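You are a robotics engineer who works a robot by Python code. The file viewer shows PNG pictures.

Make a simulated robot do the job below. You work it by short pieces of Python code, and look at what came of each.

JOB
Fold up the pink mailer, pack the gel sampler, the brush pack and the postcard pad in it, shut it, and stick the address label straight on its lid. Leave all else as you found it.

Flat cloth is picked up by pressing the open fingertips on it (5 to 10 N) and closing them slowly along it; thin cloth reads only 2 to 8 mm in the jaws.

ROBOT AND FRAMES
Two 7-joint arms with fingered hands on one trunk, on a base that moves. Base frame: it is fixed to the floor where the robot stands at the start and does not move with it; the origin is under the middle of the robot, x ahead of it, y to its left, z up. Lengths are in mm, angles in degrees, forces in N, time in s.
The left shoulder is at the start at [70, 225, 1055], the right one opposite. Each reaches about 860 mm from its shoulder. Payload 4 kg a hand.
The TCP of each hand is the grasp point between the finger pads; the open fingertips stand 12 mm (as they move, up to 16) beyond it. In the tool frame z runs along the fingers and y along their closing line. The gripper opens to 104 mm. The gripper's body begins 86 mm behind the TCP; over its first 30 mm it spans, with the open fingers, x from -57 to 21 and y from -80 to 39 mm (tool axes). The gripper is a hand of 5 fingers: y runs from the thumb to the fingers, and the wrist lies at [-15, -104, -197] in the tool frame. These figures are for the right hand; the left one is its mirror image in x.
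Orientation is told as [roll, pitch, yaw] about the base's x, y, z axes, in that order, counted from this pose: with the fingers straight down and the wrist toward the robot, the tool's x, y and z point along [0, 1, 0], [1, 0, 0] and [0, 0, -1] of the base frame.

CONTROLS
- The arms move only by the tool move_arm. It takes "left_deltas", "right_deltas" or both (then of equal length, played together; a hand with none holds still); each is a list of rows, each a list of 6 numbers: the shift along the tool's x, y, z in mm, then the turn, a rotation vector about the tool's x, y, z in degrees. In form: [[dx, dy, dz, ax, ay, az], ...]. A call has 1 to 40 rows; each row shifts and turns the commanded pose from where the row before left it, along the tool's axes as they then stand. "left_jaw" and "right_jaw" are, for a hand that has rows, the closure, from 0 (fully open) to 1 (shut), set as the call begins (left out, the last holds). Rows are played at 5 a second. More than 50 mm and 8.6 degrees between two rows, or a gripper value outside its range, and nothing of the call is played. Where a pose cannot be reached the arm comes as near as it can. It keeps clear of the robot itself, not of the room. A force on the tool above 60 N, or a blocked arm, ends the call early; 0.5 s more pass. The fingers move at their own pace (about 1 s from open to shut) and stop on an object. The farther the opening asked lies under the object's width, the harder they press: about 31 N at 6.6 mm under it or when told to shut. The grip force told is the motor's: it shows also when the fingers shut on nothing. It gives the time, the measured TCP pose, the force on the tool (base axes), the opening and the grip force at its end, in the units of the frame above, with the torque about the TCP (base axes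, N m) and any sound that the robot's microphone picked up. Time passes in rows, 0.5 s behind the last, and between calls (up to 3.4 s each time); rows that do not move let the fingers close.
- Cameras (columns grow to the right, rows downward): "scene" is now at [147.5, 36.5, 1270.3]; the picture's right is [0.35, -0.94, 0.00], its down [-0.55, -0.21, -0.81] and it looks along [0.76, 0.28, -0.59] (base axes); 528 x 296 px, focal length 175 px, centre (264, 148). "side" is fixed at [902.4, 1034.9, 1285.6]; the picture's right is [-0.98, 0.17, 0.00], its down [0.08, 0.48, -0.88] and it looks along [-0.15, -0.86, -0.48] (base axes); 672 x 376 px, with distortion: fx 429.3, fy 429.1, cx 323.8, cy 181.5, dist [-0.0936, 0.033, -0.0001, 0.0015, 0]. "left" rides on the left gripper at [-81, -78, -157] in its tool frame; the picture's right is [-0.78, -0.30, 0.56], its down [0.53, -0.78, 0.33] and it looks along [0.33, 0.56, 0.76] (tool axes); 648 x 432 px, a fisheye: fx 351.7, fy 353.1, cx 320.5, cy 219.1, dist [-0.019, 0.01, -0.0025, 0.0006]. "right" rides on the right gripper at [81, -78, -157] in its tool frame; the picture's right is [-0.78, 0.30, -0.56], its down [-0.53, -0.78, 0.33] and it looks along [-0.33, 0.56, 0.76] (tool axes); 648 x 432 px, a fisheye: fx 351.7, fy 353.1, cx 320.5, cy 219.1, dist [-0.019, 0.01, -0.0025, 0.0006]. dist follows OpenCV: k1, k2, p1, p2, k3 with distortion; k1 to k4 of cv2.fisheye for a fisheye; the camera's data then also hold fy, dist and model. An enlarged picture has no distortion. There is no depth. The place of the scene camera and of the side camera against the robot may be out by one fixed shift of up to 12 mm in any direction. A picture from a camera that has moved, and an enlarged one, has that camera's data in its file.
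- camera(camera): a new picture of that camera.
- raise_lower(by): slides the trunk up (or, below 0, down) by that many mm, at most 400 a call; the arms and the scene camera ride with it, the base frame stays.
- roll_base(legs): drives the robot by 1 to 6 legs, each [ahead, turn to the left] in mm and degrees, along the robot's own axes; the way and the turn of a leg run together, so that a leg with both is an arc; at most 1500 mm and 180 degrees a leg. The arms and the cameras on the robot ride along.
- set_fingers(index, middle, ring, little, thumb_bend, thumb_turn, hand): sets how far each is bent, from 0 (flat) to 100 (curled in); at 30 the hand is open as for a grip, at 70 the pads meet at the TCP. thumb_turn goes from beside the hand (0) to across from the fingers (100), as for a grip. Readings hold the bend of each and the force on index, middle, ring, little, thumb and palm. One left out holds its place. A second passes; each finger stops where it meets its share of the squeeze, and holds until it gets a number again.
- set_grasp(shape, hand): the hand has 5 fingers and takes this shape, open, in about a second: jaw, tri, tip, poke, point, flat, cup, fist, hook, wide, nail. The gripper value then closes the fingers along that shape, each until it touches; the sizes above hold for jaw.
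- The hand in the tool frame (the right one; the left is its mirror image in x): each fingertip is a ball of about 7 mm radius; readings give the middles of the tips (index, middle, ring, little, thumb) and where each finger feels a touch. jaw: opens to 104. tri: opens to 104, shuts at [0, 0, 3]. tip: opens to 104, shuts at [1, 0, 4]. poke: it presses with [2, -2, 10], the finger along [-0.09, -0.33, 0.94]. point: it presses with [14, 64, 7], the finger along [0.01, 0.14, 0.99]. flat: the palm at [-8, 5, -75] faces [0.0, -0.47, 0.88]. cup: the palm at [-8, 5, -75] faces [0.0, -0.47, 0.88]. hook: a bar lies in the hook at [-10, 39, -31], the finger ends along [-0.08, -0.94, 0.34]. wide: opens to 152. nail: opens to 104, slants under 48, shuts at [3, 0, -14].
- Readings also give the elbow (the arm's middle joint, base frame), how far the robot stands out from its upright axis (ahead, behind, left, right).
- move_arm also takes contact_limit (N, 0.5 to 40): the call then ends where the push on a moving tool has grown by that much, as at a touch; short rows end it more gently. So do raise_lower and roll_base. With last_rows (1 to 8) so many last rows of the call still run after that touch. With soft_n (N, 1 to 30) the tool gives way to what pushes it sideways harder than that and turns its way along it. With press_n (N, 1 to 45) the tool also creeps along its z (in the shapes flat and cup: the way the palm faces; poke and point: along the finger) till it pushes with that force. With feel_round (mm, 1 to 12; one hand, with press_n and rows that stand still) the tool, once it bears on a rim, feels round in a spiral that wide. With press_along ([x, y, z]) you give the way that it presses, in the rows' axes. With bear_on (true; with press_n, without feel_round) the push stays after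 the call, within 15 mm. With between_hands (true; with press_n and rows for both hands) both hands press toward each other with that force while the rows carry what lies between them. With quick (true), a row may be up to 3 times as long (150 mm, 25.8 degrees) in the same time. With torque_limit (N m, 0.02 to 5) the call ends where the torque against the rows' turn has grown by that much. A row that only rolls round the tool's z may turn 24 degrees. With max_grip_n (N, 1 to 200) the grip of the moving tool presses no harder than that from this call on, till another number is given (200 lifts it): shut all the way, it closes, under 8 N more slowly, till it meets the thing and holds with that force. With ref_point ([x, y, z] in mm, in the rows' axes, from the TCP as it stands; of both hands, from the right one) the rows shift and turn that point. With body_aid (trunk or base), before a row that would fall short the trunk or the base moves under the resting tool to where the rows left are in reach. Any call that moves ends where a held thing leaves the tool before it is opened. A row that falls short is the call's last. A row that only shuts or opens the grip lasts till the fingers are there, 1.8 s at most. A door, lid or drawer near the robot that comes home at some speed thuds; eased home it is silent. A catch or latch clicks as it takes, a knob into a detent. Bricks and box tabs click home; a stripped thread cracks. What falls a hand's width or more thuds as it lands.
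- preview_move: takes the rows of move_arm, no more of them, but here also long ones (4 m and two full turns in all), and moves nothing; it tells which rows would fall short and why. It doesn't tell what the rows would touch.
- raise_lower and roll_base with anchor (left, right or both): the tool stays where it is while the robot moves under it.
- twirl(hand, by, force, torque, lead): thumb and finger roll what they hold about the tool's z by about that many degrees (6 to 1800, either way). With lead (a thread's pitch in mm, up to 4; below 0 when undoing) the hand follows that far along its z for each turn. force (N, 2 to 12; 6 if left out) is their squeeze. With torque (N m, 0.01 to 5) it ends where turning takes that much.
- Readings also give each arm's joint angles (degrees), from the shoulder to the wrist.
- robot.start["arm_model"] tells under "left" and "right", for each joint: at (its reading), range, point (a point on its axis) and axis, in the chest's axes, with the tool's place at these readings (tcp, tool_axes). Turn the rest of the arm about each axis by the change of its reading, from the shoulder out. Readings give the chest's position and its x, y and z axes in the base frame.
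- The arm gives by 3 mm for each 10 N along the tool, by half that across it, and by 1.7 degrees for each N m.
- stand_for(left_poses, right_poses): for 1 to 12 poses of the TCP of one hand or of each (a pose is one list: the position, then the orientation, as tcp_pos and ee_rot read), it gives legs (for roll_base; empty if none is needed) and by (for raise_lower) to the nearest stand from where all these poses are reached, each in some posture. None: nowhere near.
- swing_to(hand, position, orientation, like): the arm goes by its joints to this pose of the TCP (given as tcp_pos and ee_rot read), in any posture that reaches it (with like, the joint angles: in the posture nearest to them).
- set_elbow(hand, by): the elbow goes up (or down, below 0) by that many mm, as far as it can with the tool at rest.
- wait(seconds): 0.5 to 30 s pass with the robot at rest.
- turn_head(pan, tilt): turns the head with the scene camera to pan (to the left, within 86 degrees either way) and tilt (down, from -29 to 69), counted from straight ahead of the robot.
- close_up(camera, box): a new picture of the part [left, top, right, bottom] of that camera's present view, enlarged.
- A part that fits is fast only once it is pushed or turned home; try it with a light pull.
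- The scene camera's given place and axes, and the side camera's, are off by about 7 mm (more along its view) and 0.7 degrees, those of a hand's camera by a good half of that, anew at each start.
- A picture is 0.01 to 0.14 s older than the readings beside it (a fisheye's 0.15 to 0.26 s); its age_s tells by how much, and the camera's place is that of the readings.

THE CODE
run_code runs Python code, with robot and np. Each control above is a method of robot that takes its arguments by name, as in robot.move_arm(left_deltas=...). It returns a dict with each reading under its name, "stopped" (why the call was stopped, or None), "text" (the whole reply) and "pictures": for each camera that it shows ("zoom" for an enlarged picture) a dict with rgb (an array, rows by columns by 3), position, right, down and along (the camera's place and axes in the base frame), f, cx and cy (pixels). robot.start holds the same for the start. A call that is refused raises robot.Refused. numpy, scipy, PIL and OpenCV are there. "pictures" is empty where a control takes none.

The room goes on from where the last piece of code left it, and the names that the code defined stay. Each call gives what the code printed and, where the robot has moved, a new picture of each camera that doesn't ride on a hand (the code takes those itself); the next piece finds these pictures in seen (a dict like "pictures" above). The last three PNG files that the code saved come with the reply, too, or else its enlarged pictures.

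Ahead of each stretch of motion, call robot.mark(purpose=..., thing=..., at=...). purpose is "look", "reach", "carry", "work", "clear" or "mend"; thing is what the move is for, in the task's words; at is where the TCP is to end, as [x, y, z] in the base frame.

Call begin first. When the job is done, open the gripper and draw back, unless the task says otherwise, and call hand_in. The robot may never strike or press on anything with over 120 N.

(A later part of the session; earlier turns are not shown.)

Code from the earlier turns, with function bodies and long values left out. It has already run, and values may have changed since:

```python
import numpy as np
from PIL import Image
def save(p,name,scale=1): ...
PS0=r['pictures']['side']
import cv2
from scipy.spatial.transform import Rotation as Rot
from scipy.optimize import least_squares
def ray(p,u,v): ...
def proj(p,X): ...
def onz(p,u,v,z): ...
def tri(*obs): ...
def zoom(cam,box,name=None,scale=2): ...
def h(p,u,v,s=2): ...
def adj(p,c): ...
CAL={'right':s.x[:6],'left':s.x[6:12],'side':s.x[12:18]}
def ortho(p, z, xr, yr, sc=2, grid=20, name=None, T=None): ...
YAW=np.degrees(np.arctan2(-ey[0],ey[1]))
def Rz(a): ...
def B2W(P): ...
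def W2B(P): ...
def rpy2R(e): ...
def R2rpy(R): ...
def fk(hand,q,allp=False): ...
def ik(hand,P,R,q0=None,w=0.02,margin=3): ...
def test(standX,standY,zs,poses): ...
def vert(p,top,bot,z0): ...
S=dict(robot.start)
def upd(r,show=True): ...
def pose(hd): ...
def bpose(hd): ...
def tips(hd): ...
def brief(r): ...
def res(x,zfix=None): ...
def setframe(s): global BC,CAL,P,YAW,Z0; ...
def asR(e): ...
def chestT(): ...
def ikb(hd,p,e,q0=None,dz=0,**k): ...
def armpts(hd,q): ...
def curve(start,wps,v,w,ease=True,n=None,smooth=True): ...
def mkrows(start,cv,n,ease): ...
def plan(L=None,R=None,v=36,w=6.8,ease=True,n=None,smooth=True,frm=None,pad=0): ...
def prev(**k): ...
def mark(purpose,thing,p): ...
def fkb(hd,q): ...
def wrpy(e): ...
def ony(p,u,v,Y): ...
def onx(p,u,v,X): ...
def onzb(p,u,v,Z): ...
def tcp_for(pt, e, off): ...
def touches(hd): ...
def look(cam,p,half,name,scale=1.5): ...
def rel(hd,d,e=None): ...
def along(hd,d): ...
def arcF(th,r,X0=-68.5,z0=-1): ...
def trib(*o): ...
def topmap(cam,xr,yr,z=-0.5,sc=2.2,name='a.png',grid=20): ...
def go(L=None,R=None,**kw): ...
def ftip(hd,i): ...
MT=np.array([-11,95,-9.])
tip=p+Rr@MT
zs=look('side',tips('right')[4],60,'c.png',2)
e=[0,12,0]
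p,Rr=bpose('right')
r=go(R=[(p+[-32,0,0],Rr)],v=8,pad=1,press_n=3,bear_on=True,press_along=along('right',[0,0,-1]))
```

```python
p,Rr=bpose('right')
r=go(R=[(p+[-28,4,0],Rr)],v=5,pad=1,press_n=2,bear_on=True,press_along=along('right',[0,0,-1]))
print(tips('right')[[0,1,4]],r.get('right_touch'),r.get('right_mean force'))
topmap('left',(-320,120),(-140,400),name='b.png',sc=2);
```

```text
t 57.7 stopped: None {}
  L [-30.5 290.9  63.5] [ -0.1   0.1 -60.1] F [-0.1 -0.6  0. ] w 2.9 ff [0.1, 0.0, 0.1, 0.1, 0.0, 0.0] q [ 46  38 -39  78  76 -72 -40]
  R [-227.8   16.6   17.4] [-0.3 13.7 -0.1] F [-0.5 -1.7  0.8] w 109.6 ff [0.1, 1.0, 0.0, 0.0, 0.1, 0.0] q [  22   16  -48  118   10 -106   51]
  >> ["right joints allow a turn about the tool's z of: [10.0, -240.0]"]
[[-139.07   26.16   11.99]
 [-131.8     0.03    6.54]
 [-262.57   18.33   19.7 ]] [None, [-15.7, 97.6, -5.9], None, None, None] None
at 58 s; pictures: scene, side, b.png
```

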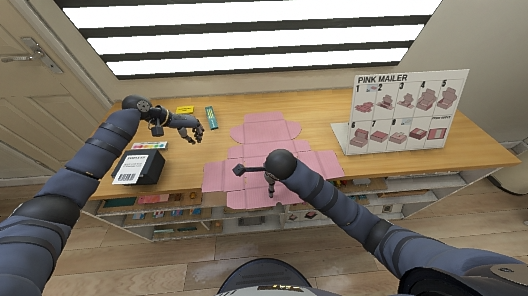

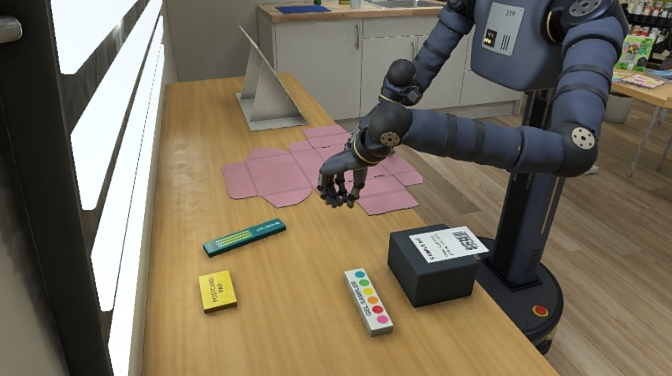

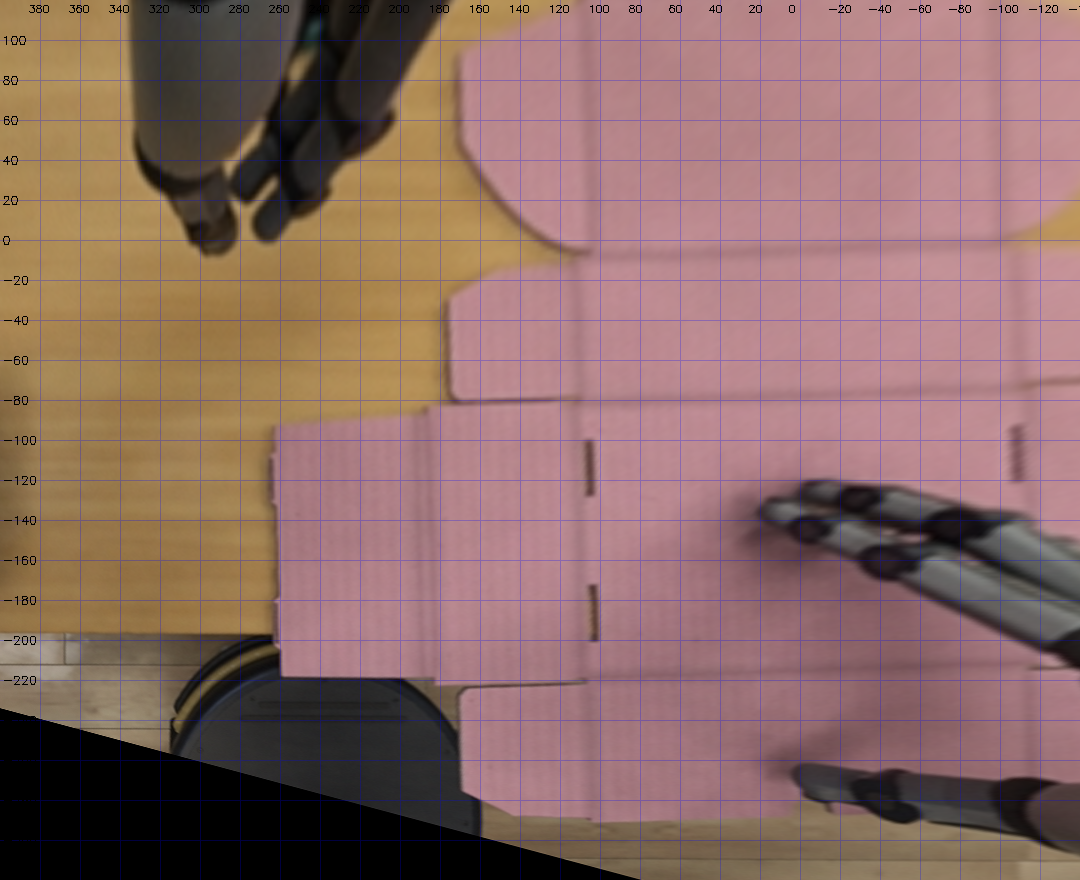

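```python
BOX=np.array([-147.,-3.,1.9])  # centre X,Y and yaw in the work frame
def bx(p): return Rz(BOX[2])@np.array(p,float)+[BOX[0],BOX[1],0]
def xb(p): return Rz(-BOX[2])@(np.array(p,float)-[BOX[0],BOX[1],0])
def be(e): return Rz(BOX[2])@asR(e)
TH=np.array([0.2,-59.4,2.3])
def frontpt(th,r=55,off=9.5,Y=-42):
    t=np.radians(th); return bx([-69-r*np.cos(t)-off*np.sin(t),Y,-1+r*np.sin(t)-off*np.cos(t)])
def fp(th,pitch,yaw=8,**k):
    e=be([0,pitch,yaw]); return (tcp_for(frontpt(th,**k),e,TH),e)
e=be([0,-50,12])
Rw=[([-235,-20,55],[0,0,3]),(tcp_for([-315,-48,25],be([0,-30,8]),TH),be([0,-30,8])),(tcp_for([-318,-48,-12],e,TH),e),(tcp_for([-275,-47,-36],e,TH),e)]
Lw=[([-60,250,75],[0,0,-63]),([-110,150,60],[0,0,-70]),(bx([15,62,22]),be([0,0,-77]))]
prev(L=Lw,R=Rw)
for p,e_ in Rw+[fp(60,-35),fp(115,-10)]:
    o=ikb('right',p,e_); print(o[0].round(0),round(o[1],1),armpts('right',o[0])[1:].round(0).tolist())
```

```text
11 rows: every row is in reach
left fingertips at the last pose, as now bent (base frame): [[658.0, 52.0, 782.0], [674.0, 58.0, 783.0], [688.0, 64.0, 786.0], [703.0, 68.0, 798.0], [657.0, 70.0, 783.0]]
right fingertips at the last pose, as now bent (base frame): [[607.0, -24.0, 852.0], [625.0, -45.0, 855.0], [624.0, -61.0, 852.0], [609.0, -88.0, 849.0], [553.0, -54.0, 744.0]]
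[  18.   26.  -48.  133.    3. -100.   51.] 0.0 [[-460.0, -287.0, 107.0], [-339.0, -40.0, 252.0]]
[  2.  45. -62. 140. -39. -69.  70.] 0.0 [[-551.0, -379.0, 147.0], [-449.0, -87.0, 175.0]]
[ 12.  51. -87. 127. -78. -71. 103.] 0.0 [[-523.0, -401.0, 173.0], [-491.0, -106.0, 82.0]]
[ 15.  48. -85. 119. -74. -66. 107.] 0.0 [[-505.0, -391.0, 166.0], [-448.0, -105.0, 58.0]]
[  6.  42. -54. 135. -34. -62.  67.] 0.0 [[-531.0, -367.0, 138.0], [-397.0, -89.0, 179.0]]
[ 23.  30. -43. 124.   8. -80.  43.] 0.0 [[-442.0, -311.0, 127.0], [-275.0, -75.0, 242.0]]
at 58 s; pictures: scene, side
```

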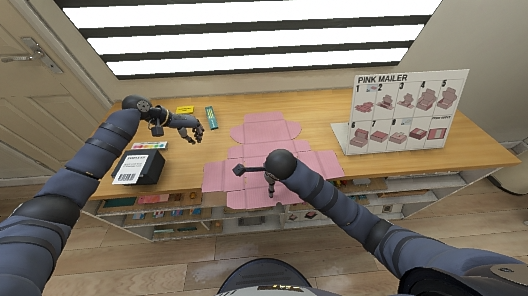

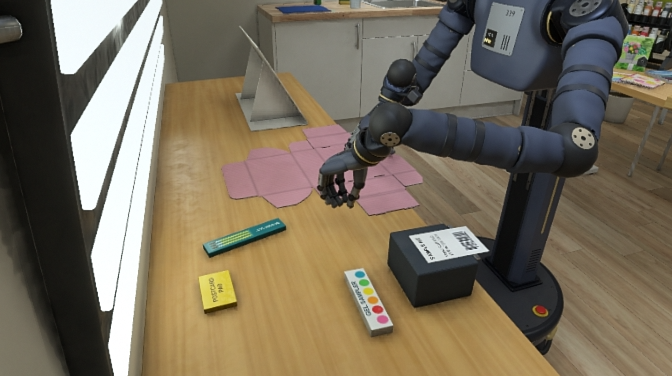

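```python
p,Rr=bpose('right')
mark('reach','pink mailer front wall',Rw[-1][0])
r=go(L=Lw,R=[(p+[0,-2,22],[0,10,0])]+Rw,right_jaw=0.0,v=30,w=6.5)
print(tips('right')[[1,4]],tips('left')[[0,1,4]])
mark('work','pink mailer base',bx([15,62,11]))
r=go(L=[(bx([15,62,13]),be([0,0,-77]))],n=2,pad=3,press_n=10,bear_on=True)
look('scene',[-220,0,0],150,'a.png',2); look('side',[-240,0,0],130,'b.png',2);
```

```text
t 60.6 stopped: None {}
  L [-133.6   58.5   22.9] [ -0.1   0.  -75. ] F [-0.9 -0.6  0.7] w 2.9 ff [0.0, 0.0, 0.0, 0.0, 0.0, 0.0] q [ 42  21 -53  93  60 -69 -24]
  R [-238.4  -39.6    9.9] [ -0.  -50.1  13.9] F [-0.2 -0.4  0.2] w 96.3 ff [0.0, 0.1, 0.0, 0.0, 0.1, 0.0] q [ -7  43 -58 119 -81 -49 103]
  >> ["left joints allow a turn about the tool's z of: [150.0, -120.0]", "right joints allow a turn about the tool's z of: [120.0, -280.0]"]
[[-195.18  -40.71   52.33]
 [-274.31  -47.95  -37.1 ]] [[-136.47   48.02   18.82]
 [-120.39   52.95   19.2 ]
 [-135.85   67.34   20.62]]
t 61.9 stopped: None {}
  L [-134.5   58.6   11.1] [ -0.   -0.1 -74.9] F [-1.   0.8  9. ] w 4.0 ff [0.8, 0.0, 0.0, 0.1, 8.7, 0.0] q [ 41  21 -53  92  60 -68 -26]
  R [-240.2  -38.1   10.5] [ -0.1 -50.1  13.9] F [ 0.4 -0.6 -0.2] w 96.3 ff [0.0, 0.0, 0.0, 0.0, 0.0, 0.0] q [ -7  43 -58 119 -81 -49 103]
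  >> ["left joints allow a turn about the tool's z of: [150.0, -110.0]"]
at 63 s; pictures: scene, side, a.png, b.png
```

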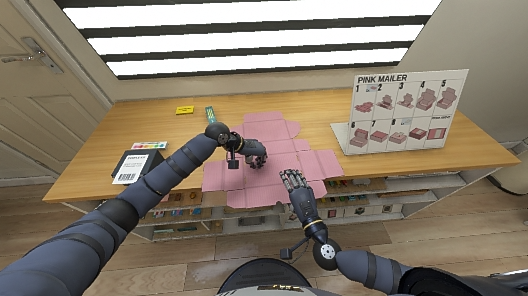

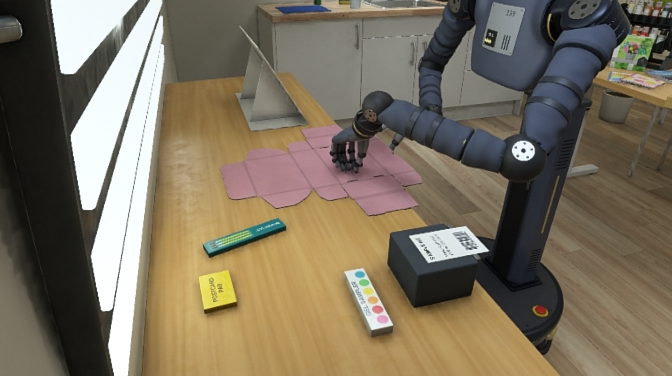

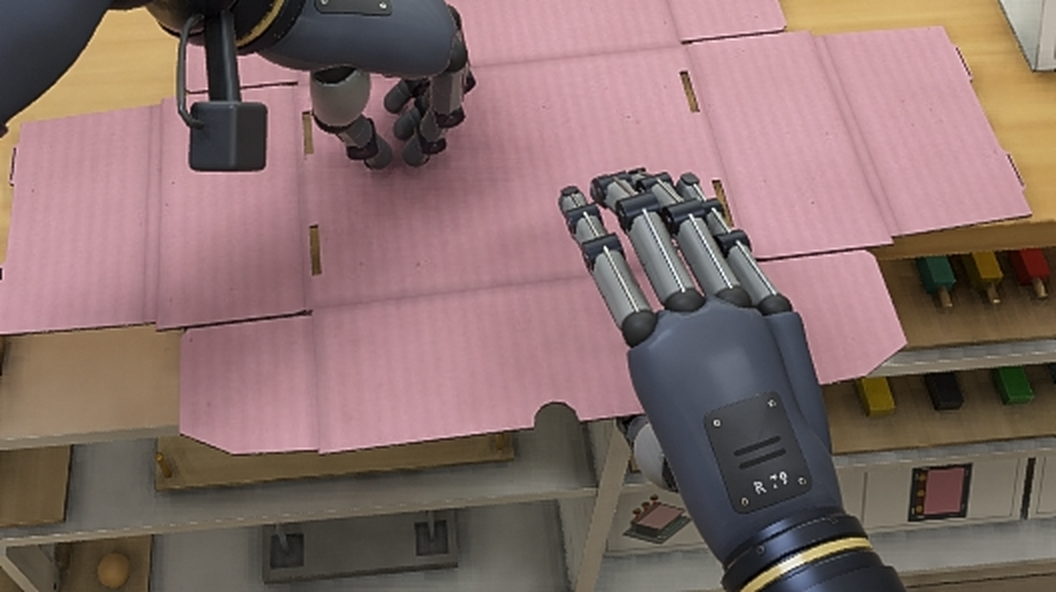

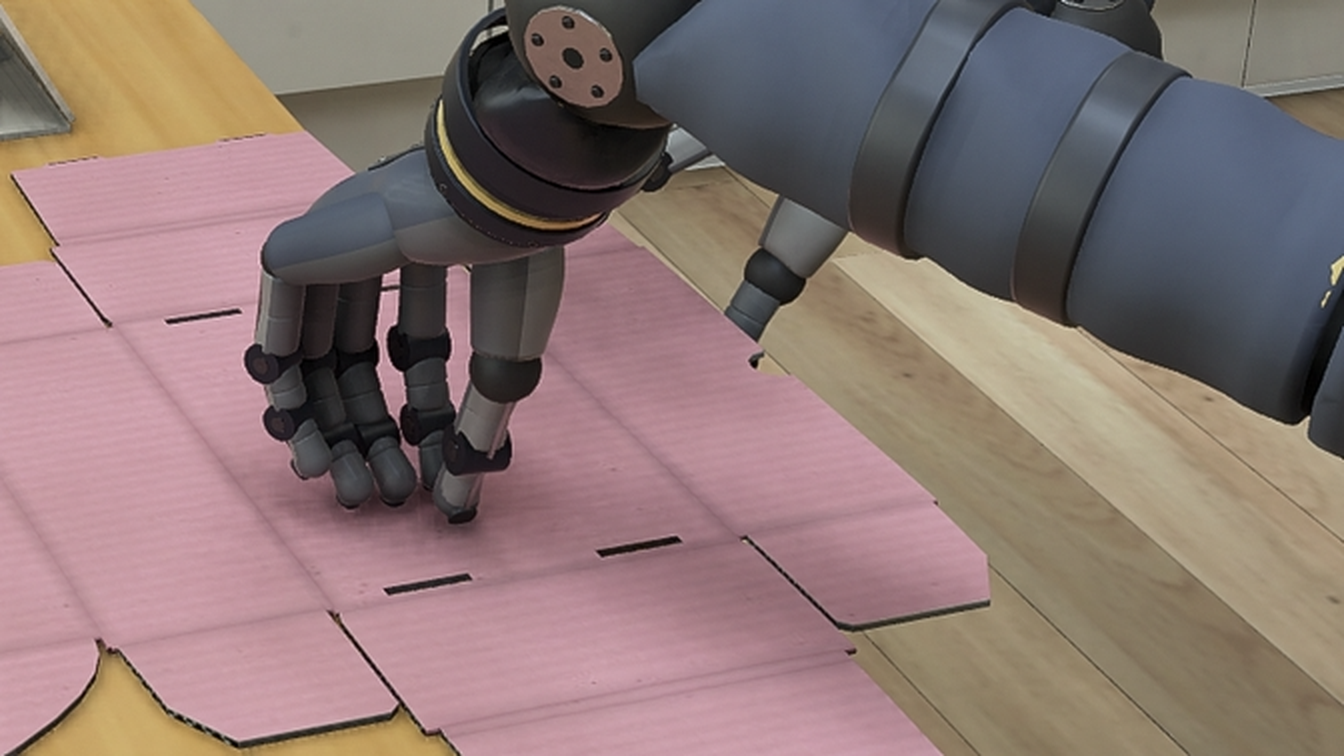

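```python
print(S['right_fingertips'],S['right_bend'])
W=[fp(t,pt,yaw=y,r=rr) for t,pt,y,rr in [(0,-50,12,53),(20,-49,12,53),(40,-44,10,54),(60,-34,8,55),(80,-22,5,55),(98,-14,3,55),(115,-10,2,55)]]
mark('work','pink mailer front wall',W[-1][0])
r=go(R=W,v=16,w=5,pad=3)
print(r.get('right_mean force'),r.get('right_touch'),xb(tips('right')[4]),r.get('left_still pressing with'))
look('scene',[-180,0,20],150,'a.png',2); zs=look('side',[-190,100,20],100,'b.png',2); zl=look('left',[-190,60,30],110,'c.png');
```

```text
[[6.5, 59.2, 1.7], [-11.5, 59.3, 4.8], [-28.1, 58.8, 0.0], [-42.6, 58.2, -18.4], [0.5, -59.7, 1.9]] [32.0, 30.0, 30.0, 29.0, 33.0, 97.0]
t 66.5 stopped: None {}
  L [-133.4   60.1   12.7] [  0.2  -0.1 -75. ] F [ 2.6  1.6 10.7] w 1.8 ff [0.4, 0.1, 0.1, 0.0, 9.1, 0.1] q [ 41  21 -53  92  60 -68 -26]
  R [-141.8  -42.9   67.5] [ 0.2 -9.9  4.4] F [-2.4 -1.9  2.3] w 94.2 ff [0.0, 0.1, 0.0, 0.0, 3.3, 0.0] q [ 26  32 -48 124   6 -84  52]
  >> ["right joints allow a turn about the tool's z of: [60.0, -240.0]"]
[-4.25, -2.01, 4.07] [None, None, None, None, [3.8, -52.2, -10.1]] [-55.5  -41.35  56.45] 10
at 67 s; pictures: scene, side, a.png, b.png, c.png
```

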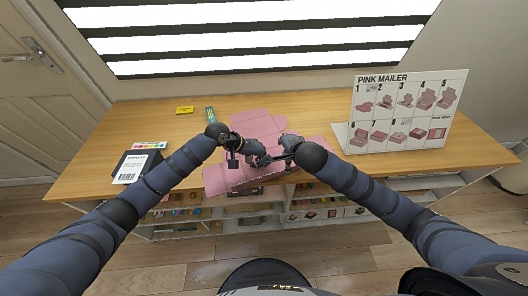

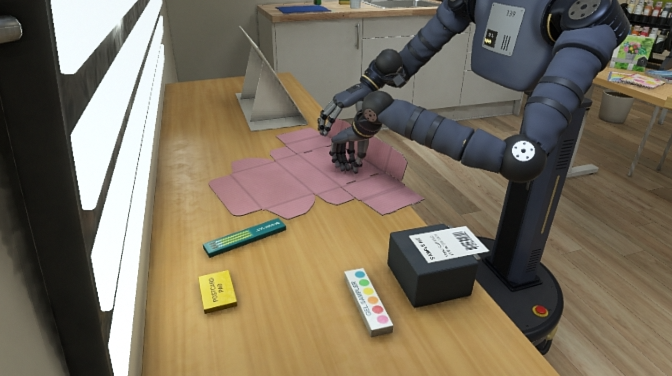

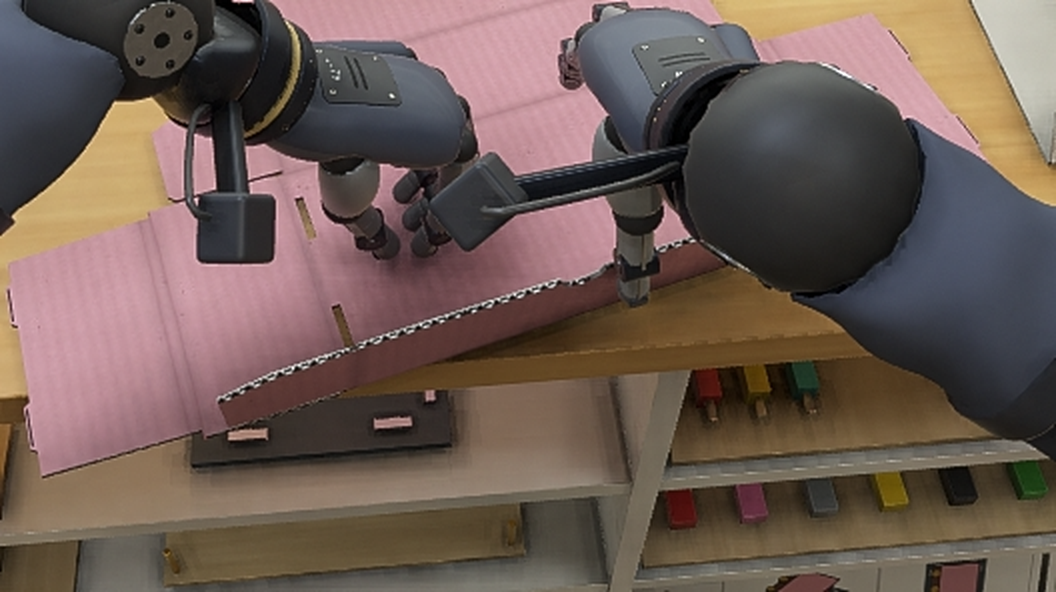

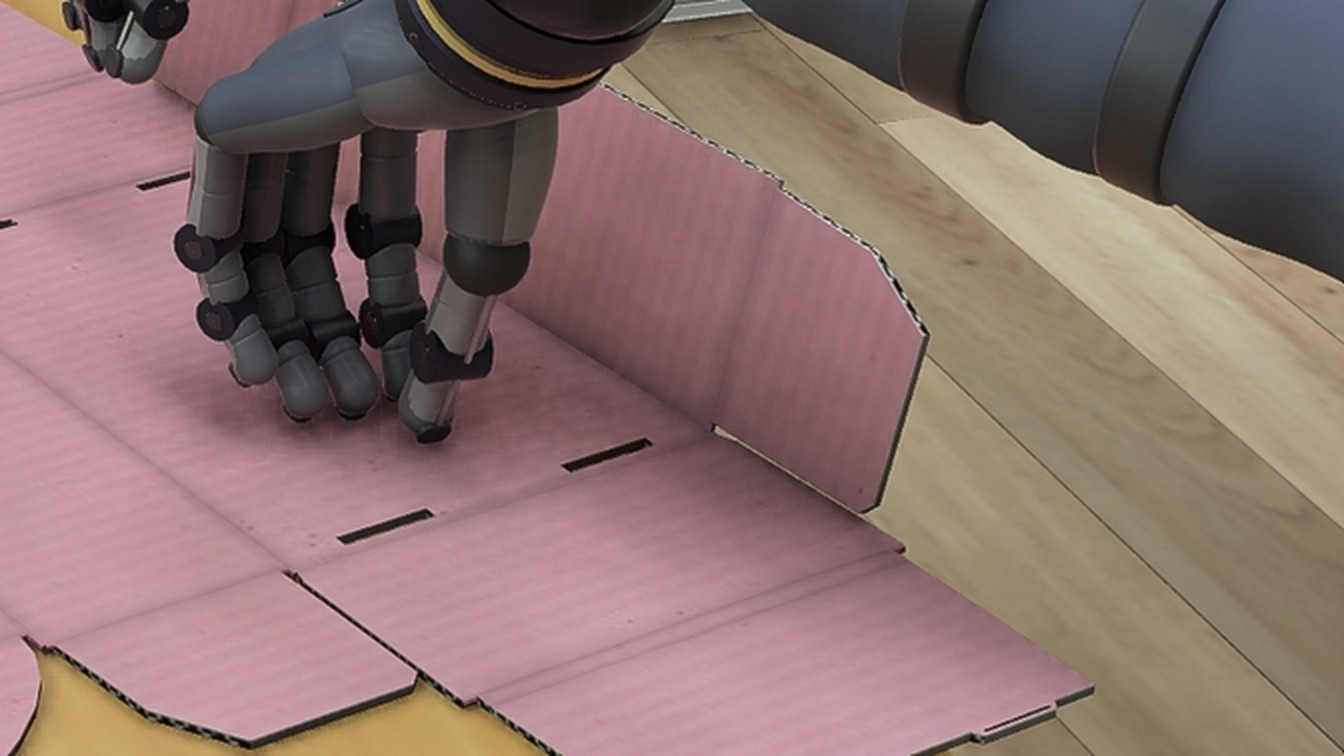

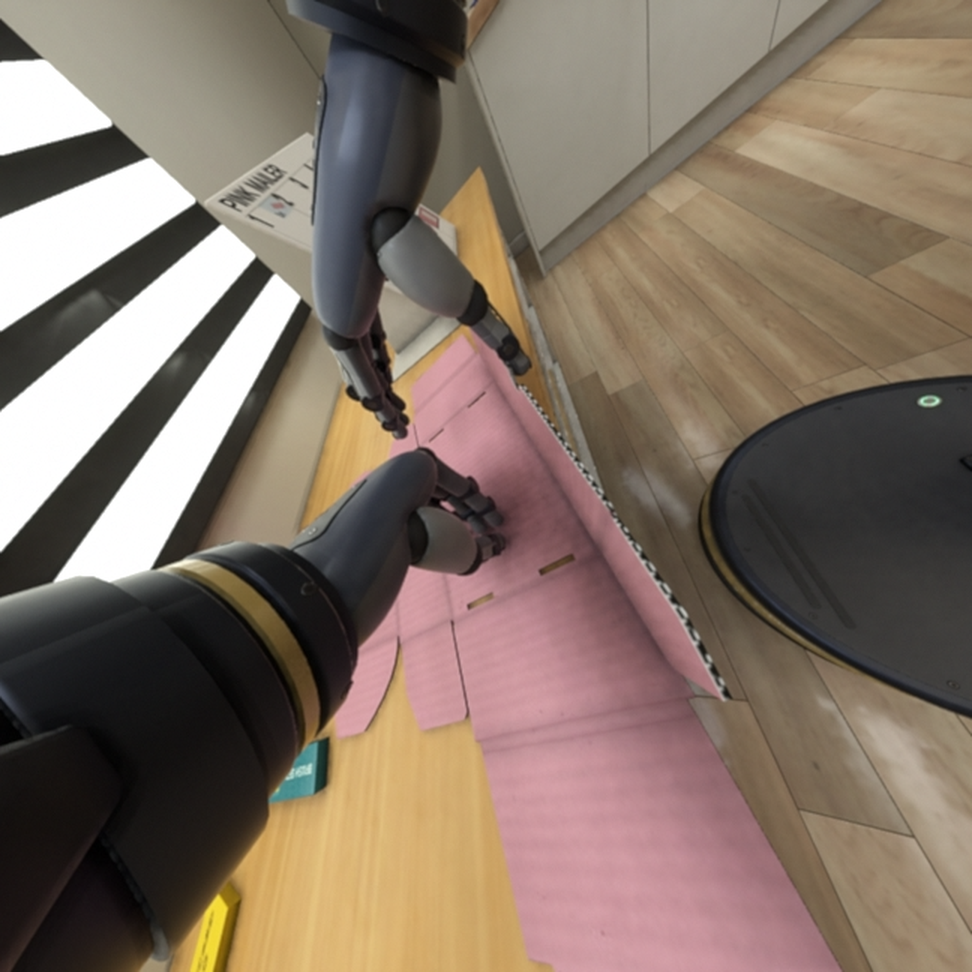

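```python
def mirY(P): return [(x,-y) for x,y in P]
def mirX(P): return [(-x,y) for x,y in P]
earF=[(-71.5,110),(-71.5,170),(-75,174),(-123,174),(-137.5,148),(-140.5,110)]
dust=[(144,102),(146,114),(152,126),(162,137),(178,150),(200,165),(246,165),(270,102)]
inner=[(-67,192),(-62.5,262.5),(-48,262.5),(-47,266),(-25,266),(-24,262.5),(24,262.5),(25,266),(47,266),(48,262.5),(62.5,262.5),(67,192)]
# name: parent, hinge point, hinge axis (positive = fold up), outline
PAN={'base':(None,None,None,[(-69,-111),(-69,111),(69,111),(69,-111)]),
'F':('base',(-69,0),(0,1,0),[(-69,-110),(-142,-110),(-142,-11),(-131,0),(-142,11),(-142,110),(-69,110)]),
'B':('base',(69,0),(0,-1,0),[(69,-110),(142,-110),(142,110),(69,110)]),
'lid':('B',(142.5,0),(0,-1,0),[(142.5,-102),(276,-102),(276,102),(142.5,102)]),
'tuck':('lid',(276,0),(0,-1,0),[(276,-97),(328,-97),(340,-90),(344,-80),(344,80),(340,90),(328,97),(276,97)])}
for sd,sg,f in(('L',1,lambda P:P),('R',-1,mirY)):
    PAN['eF'+sd]=('F',(0,110*sg),(sg,0,0),f(earF)); PAN['eB'+sd]=('B',(0,110*sg),(sg,0,0),f(mirX(earF)))
    PAN['d'+sd]=('lid',(0,102*sg),(sg,0,0),f(dust))
    PAN['o'+sd]=('base',(0,111*sg),(sg,0,0),f([(-70,111),(-70,186),(70,186),(70,111)]))
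    PAN['s'+sd]=('o'+sd,(0,186*sg),(sg,0,0),f([(-67,186),(-67,192),(67,192),(67,186)]))
    PAN['i'+sd]=('s'+sd,(0,192*sg),(sg,0,0),f(inner))
ST=dict(x=-140.,y=0.,yaw=14.,z=0.,roll=0.,pitch=0.,**{k:0. for k in PAN if k!='base'}); ST['F']=80
def ppt(name,xy,st=None,off=0):
    st=st or ST; p=np.array([xy[0],xy[1],1.2+off]) # top face is 1.2 over the hinge plane
    while PAN[name][0]:
        par,hp,ax,_=PAN[name]; hp=np.array([*hp,0.]); p=hp+Rot.from_rotvec(np.radians(st[name])*np.array(ax,float)).apply(p-hp); name=par
    return Rot.from_euler('xyz',[st['roll'],st['pitch'],st['yaw']],degrees=True).apply(p)+[st['x'],st['y'],st['z']-1.7]
def overlay(c,name,scale=2,st=None,extra=None):
    im=np.ascontiguousarray(np.array(Image.fromarray(c['rgb']).resize((int(c['rgb'].shape[1]*scale),int(c['rgb'].shape[0]*scale)),Image.LANCZOS)))
    for k,v in PAN.items():
        Q=B2W([ppt(k,q,st) for q in v[3]])
        if ((Q-c['position'])@c['along']).min()<10: continue
        uv=(proj(c,Q)+.5)*scale-.5
        cv2.polylines(im,[np.round(np.clip(uv,-5e3,5e3)*16).astype(np.int32)],True,(0,255,0),1,cv2.LINE_AA,4)
    for q in (extra if extra is not None else []):
        u,v=(proj(c,B2W(q))[0]+.5)*scale; cv2.circle(im,(int(u),int(v)),4,(255,0,0),1)
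    Image.fromarray(im).save(name)
def fit(obs,free):
    global BOX
    def f(x):
        st=dict(ST,**dict(zip(free,x))); out=[]
        for nm,xy,(c,u,v) in obs:
            o,d=ray(c,u,v); Q=B2W(ppt(nm,xy,st))-o; out+=list(Q-d*(Q@d))
        return np.array(out)
    s=least_squares(f,[ST[k] for k in free]); ST.update(zip(free,map(float,s.x))); BOX=np.array([ST['x'],ST['y'],ST['yaw']])
    print({k:round(ST[k],1) for k in free},'res',np.linalg.norm(s.fun.reshape(-1,3),axis=1).round(1))
# the side camera is 3 mm off the robot's own frame since the drive
CALS0=CAL['side'].copy(); Rs=np.stack([PS0['right'],PS0['down'],PS0['along']],1)
CAL['side']=CALS0+np.r_[Rs.T@(Rz(YAW)@[-3,3,0]),0,0,0]
zs=look('side',[-190,100,20],100,None); zc=look('scene',[-180,0,20],150,None)
obs=[('base',(-70.5,110.5),h(zs,712,425)),('base',(70.5,110.5),h(zs,285,572)),('iL',(-62.5,262.5),h(zs,1094,686)),('oL',(-70,186),h(zs,905,547)),('eFL',(-123,174),h(zs,922,335)),('F',(-142,110),h(zs,779,182)),
('iL',(-62.5,262.5),h(zc,43,474)),('iL',(62.5,262.5),h(zc,9,264)),('iR',(62.5,-262.5),h(zc,873,14))]
fit(obs,['x','y','yaw','F','eFL'])
overlay(zs,'a.png'); overlay(zc,'b.png')
print(xb(tips('right')[4]),xb(tips('left')[4]))
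```

```text
{'x': -112.1, 'y': 3.1, 'yaw': 15.1, 'F': 76.1, 'eFL': 0.1} res [2.2 1.  0.8 0.6 0.6 0.8 0.4 1.1 0.8]
[-98.78 -24.29  56.45] [-5.92 70.23  9.4 ]
at 67 s; pictures: a.png, b.png
```

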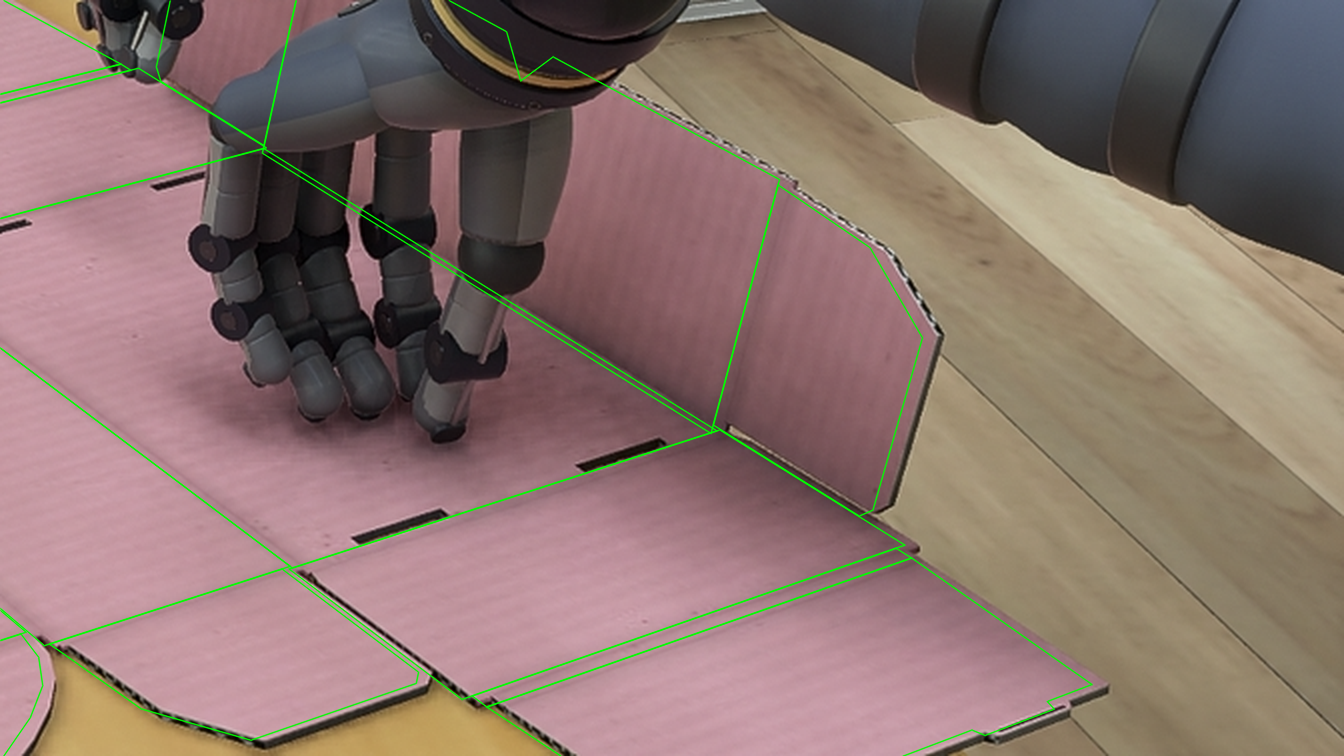

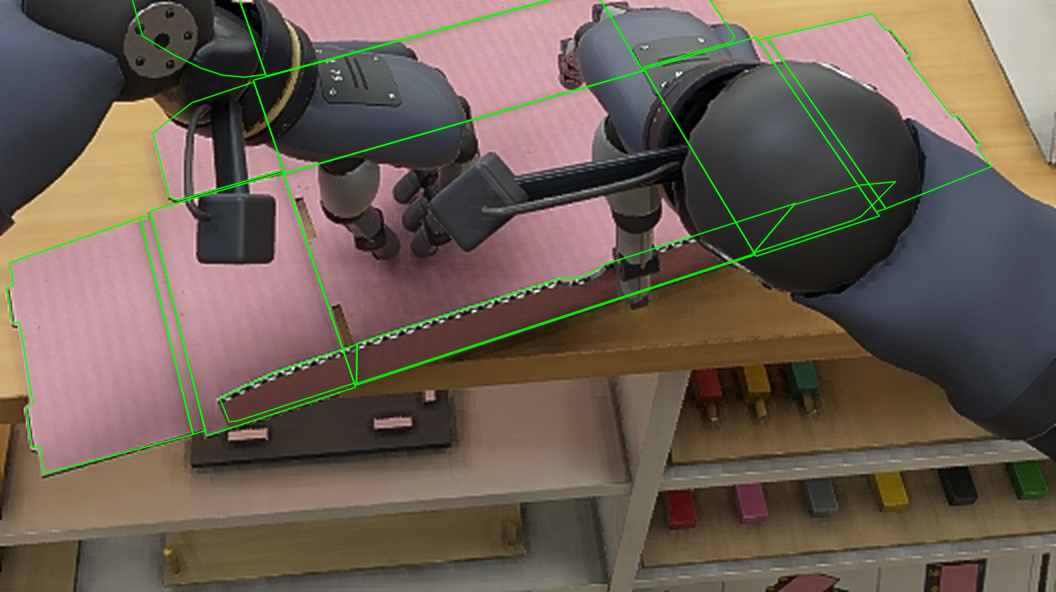

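```python
p,Rl=bpose('left')
r=go(L=[(p,Rl)],n=1,pad=4,press_n=28,bear_on=True,press_along=along('left',[0,0,-1]))
print(r.get('left_touch'),S['left_fingertips'])
W=[fp(t,pt,yaw=y,r=55,Y=-24) for t,pt,y in [(85,-10,-9),(100,-10,-7),(118,-10,-5)]]
mark('work','pink mailer front wall',W[-1][0])
r=go(R=W,v=9,w=5,pad=3)
print(r.get('right_mean force'),r.get('right_touch'),xb(tips('right')[4]),r.get('left_still pressing with'))
zc=look('scene',[-150,0,20],150,None); zs=look('side',[-170,100,20],100,None)
ST['F']=118; overlay(zs,'a.png'); overlay(zc,'b.png')
```

```text
t 68.4 stopped: None {}
  L [-133.5   60.2   12.3] [  0.4  -0.2 -74.9] F [ 0.5  5.1 27.9] w 3.1 ff [0.8, 0.0, 0.1, 0.0, 27.7, 0.0] q [ 41  21 -53  91  60 -67 -26]
  R [-143.7  -43.1   67.5] [  0.2 -10.    4.4] F [-2.8 -1.3  1.1] w 93.9 ff [0.0, 0.1, 0.1, 0.0, 3.2, 0.1] q [ 26  32 -48 124   6 -84  52]
  >> ["left joints allow a turn about the tool's z of: [150.0, -110.0]"]
[[-10.3, 8.8, 12.2], None, None, None, [-4.3, -12.8, 11.9]] [[-6.4, 8.2, 4.0], [11.3, 8.8, 3.7], [26.5, 9.4, 0.6], [41.8, 11.0, -11.4], [-0.3, -9.6, 3.3]]
t 70.6 stopped: None {}
  L [-133.7   60.2   12.2] [  0.4  -0.2 -74.9] F [ 0.1  5.3 28.5] w 3.9 ff [0.8, 0.1, 0.0, 0.0, 27.3, 0.0] q [ 41  21 -53  91  60 -67 -26]
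  R [-99.6 -25.1  63.5] [ -0.3 -10.1   9.7] F [-4.4 -0.3 -0.1] w 93.2 ff [0.0, 0.0, 0.1, 0.0, 3.0, 0.0] q [ 32  28 -48 114  11 -77  45]
  >> ["right joints allow a turn about the tool's z of: [70.0, -220.0]"]
[-3.25, -1.77, -0.4] [None, None, None, None, [0.5, -54.6, 3.7]] [-53.07 -25.42  52.58] 28
at 71 s; pictures: scene, side, a.png, b.png
```

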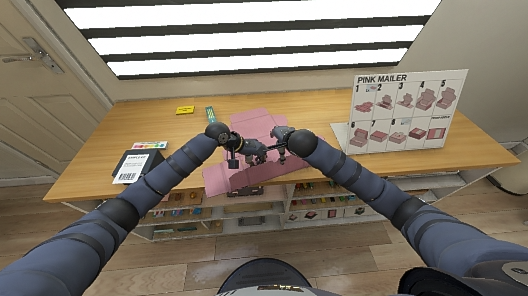

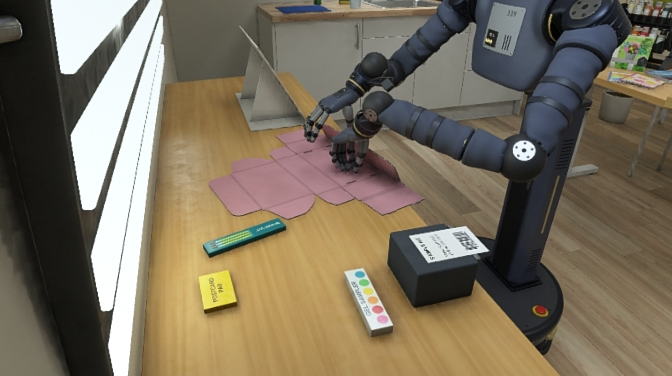

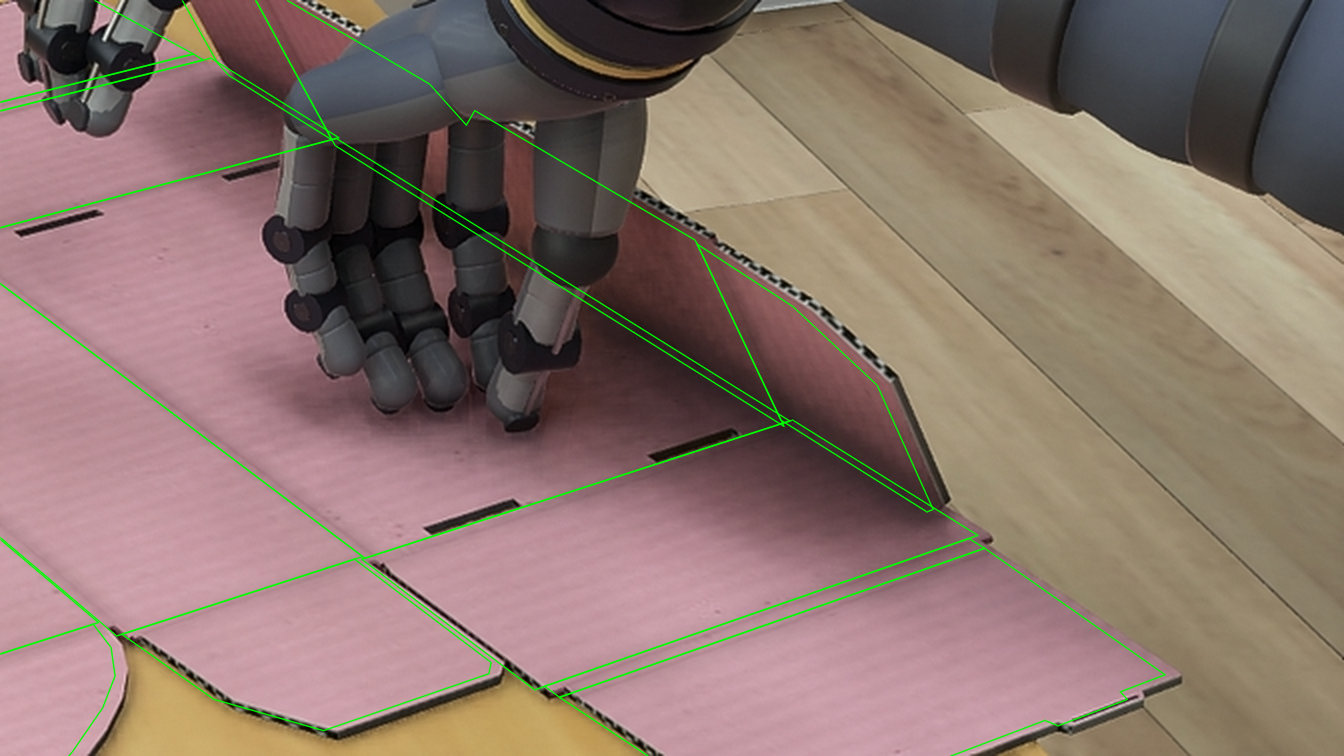

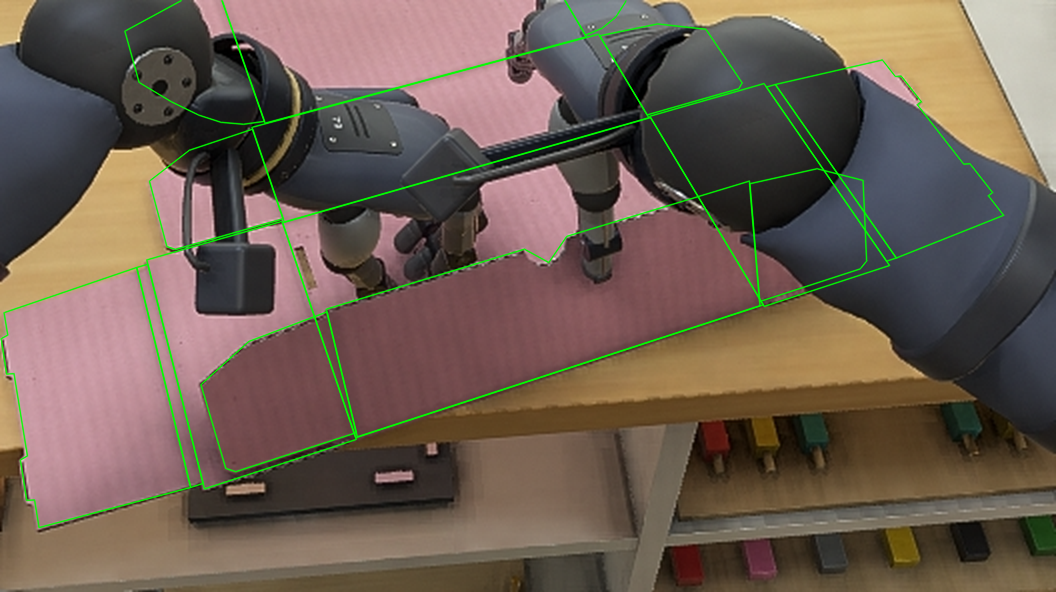

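```python
W=[fp(t,pt,yaw=y,r=54,Y=-26) for t,pt,y in [(100,-9,-4),(80,-7,-2),(58,-6,0)]]
mark('clear','pink mailer front wall',W[-1][0])
r=go(R=W,v=16,w=5,pad=1)
zc=look('scene',[-150,0,20],150,None); zs=look('side',[-170,100,20],100,None)
ST['F']=90; overlay(zs,'a.png'); overlay(zc,'b.png')
```

```text
t 73.3 stopped: None {}
  L [-132.6   60.1   11.7] [  0.4  -0.1 -75.3] F [ 0.3  4.9 27.4] w 4.6 ff [3.4, 0.1, 0.0, 0.0, 24.2, 0.0] q [ 41  21 -53  91  60 -67 -26]
  R [-146.   -32.5   47.1] [ 0.5 -6.  15.1] F [-0.6 -0.2  1.6] w 89.7 ff [0.0, 0.0, 0.0, 0.1, 1.7, 0.1] q [ 28  34 -49 120  17 -76  43]
  >> ["right joints allow a turn about the tool's z of: [70.0, -230.0]"]
at 74 s; pictures: scene, side, a.png, b.png
```

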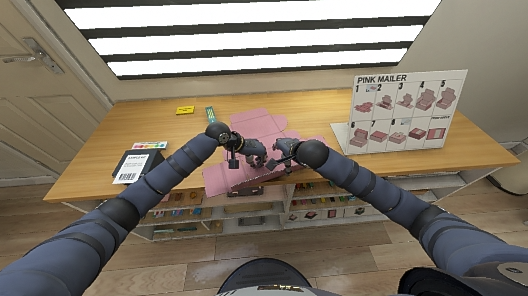

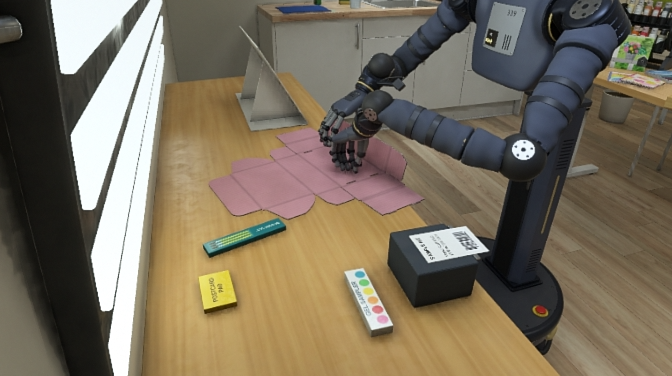

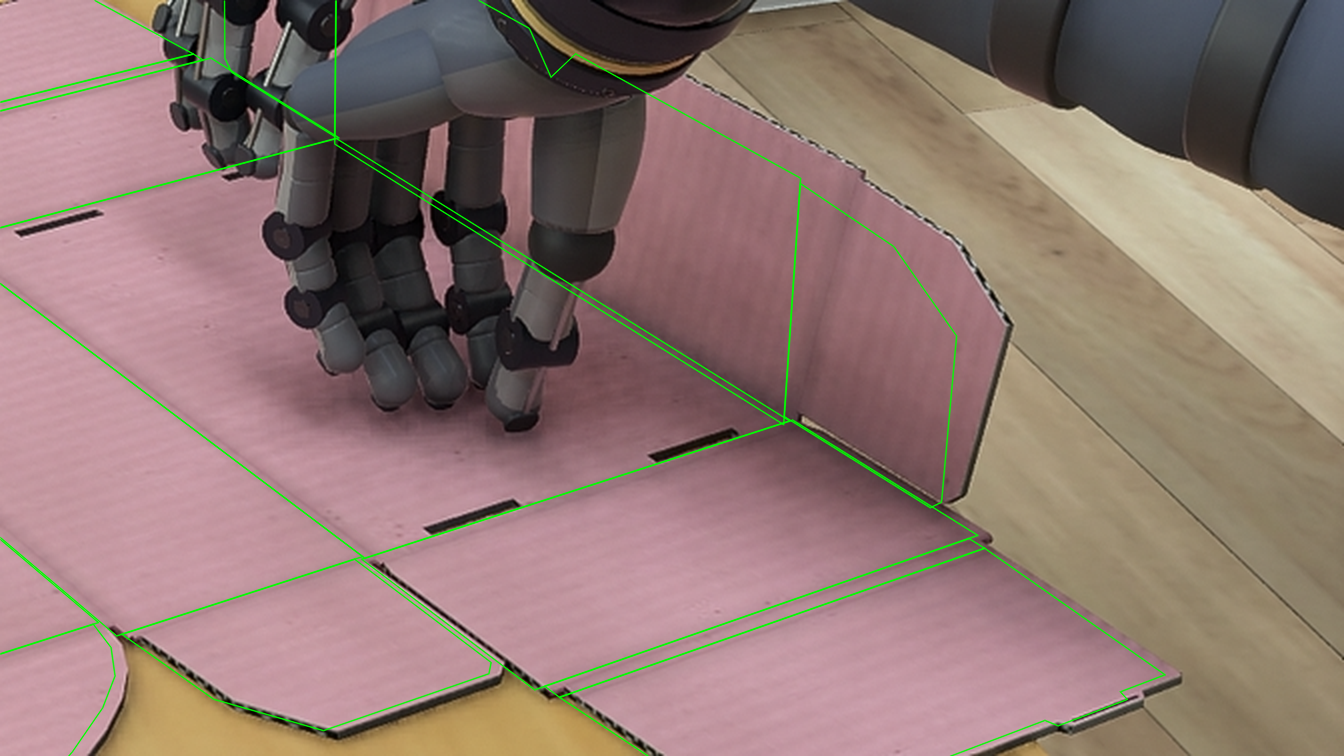

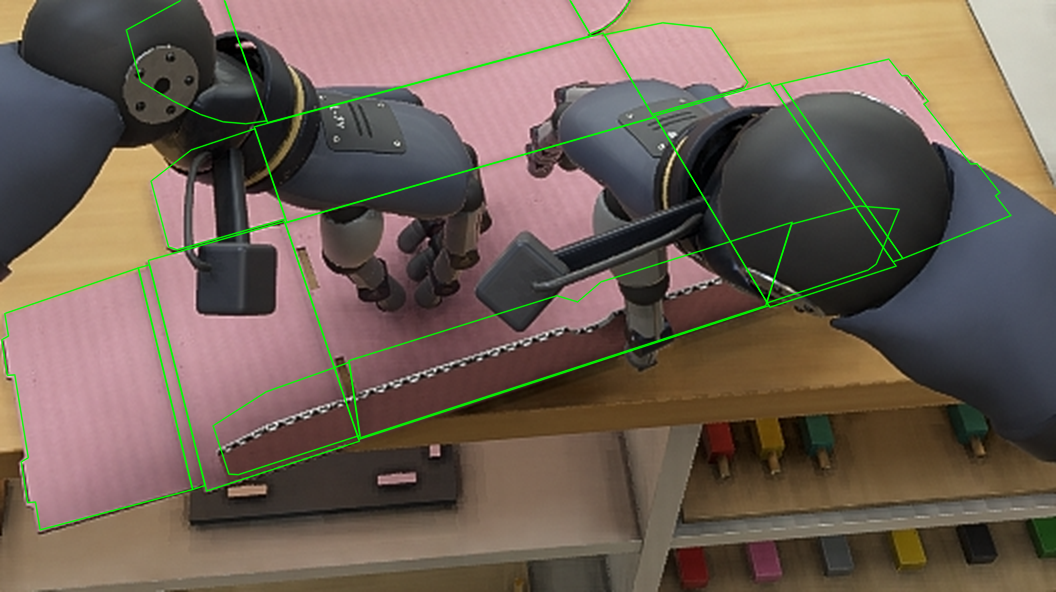

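```python
print(S.get('right_touch'),xb(tips('right')[4]))
p,Rr=bpose('right')
r=go(R=[(p+Rz(BOX[2])@[-9,0,5],be([0,-16,0]))],v=10,w=5,pad=1)
zc=look('scene',[-150,0,20],150,'b.png',2); zs=look('side',[-170,100,20],100,'a.png',2)
```

```text
[None, None, None, None, [1.6, -46.6, -27.2]] [-96.55 -24.37  40.39]
t 77.2 stopped: None {}
  L [-134.4   60.1   11.9] [  0.6   0.  -75.4] F [-1.   5.3 28.2] w 4.1 ff [4.6, 0.0, 0.0, 0.0, 23.4, 0.1] q [ 41  21 -53  91  60 -67 -26]
  R [-154.4  -35.9   53. ] [ -0.5 -16.   15.3] F [-2.1 -0.6  0.7] w 99.0 ff [0.0, 0.0, 0.1, 0.0, 1.5, 0.1] q [ 21  38 -49 125   4 -68  47]
  >> ["right joints allow a turn about the tool's z of: [90.0, -270.0]"]
at 78 s; pictures: scene, side, b.png, a.png
```

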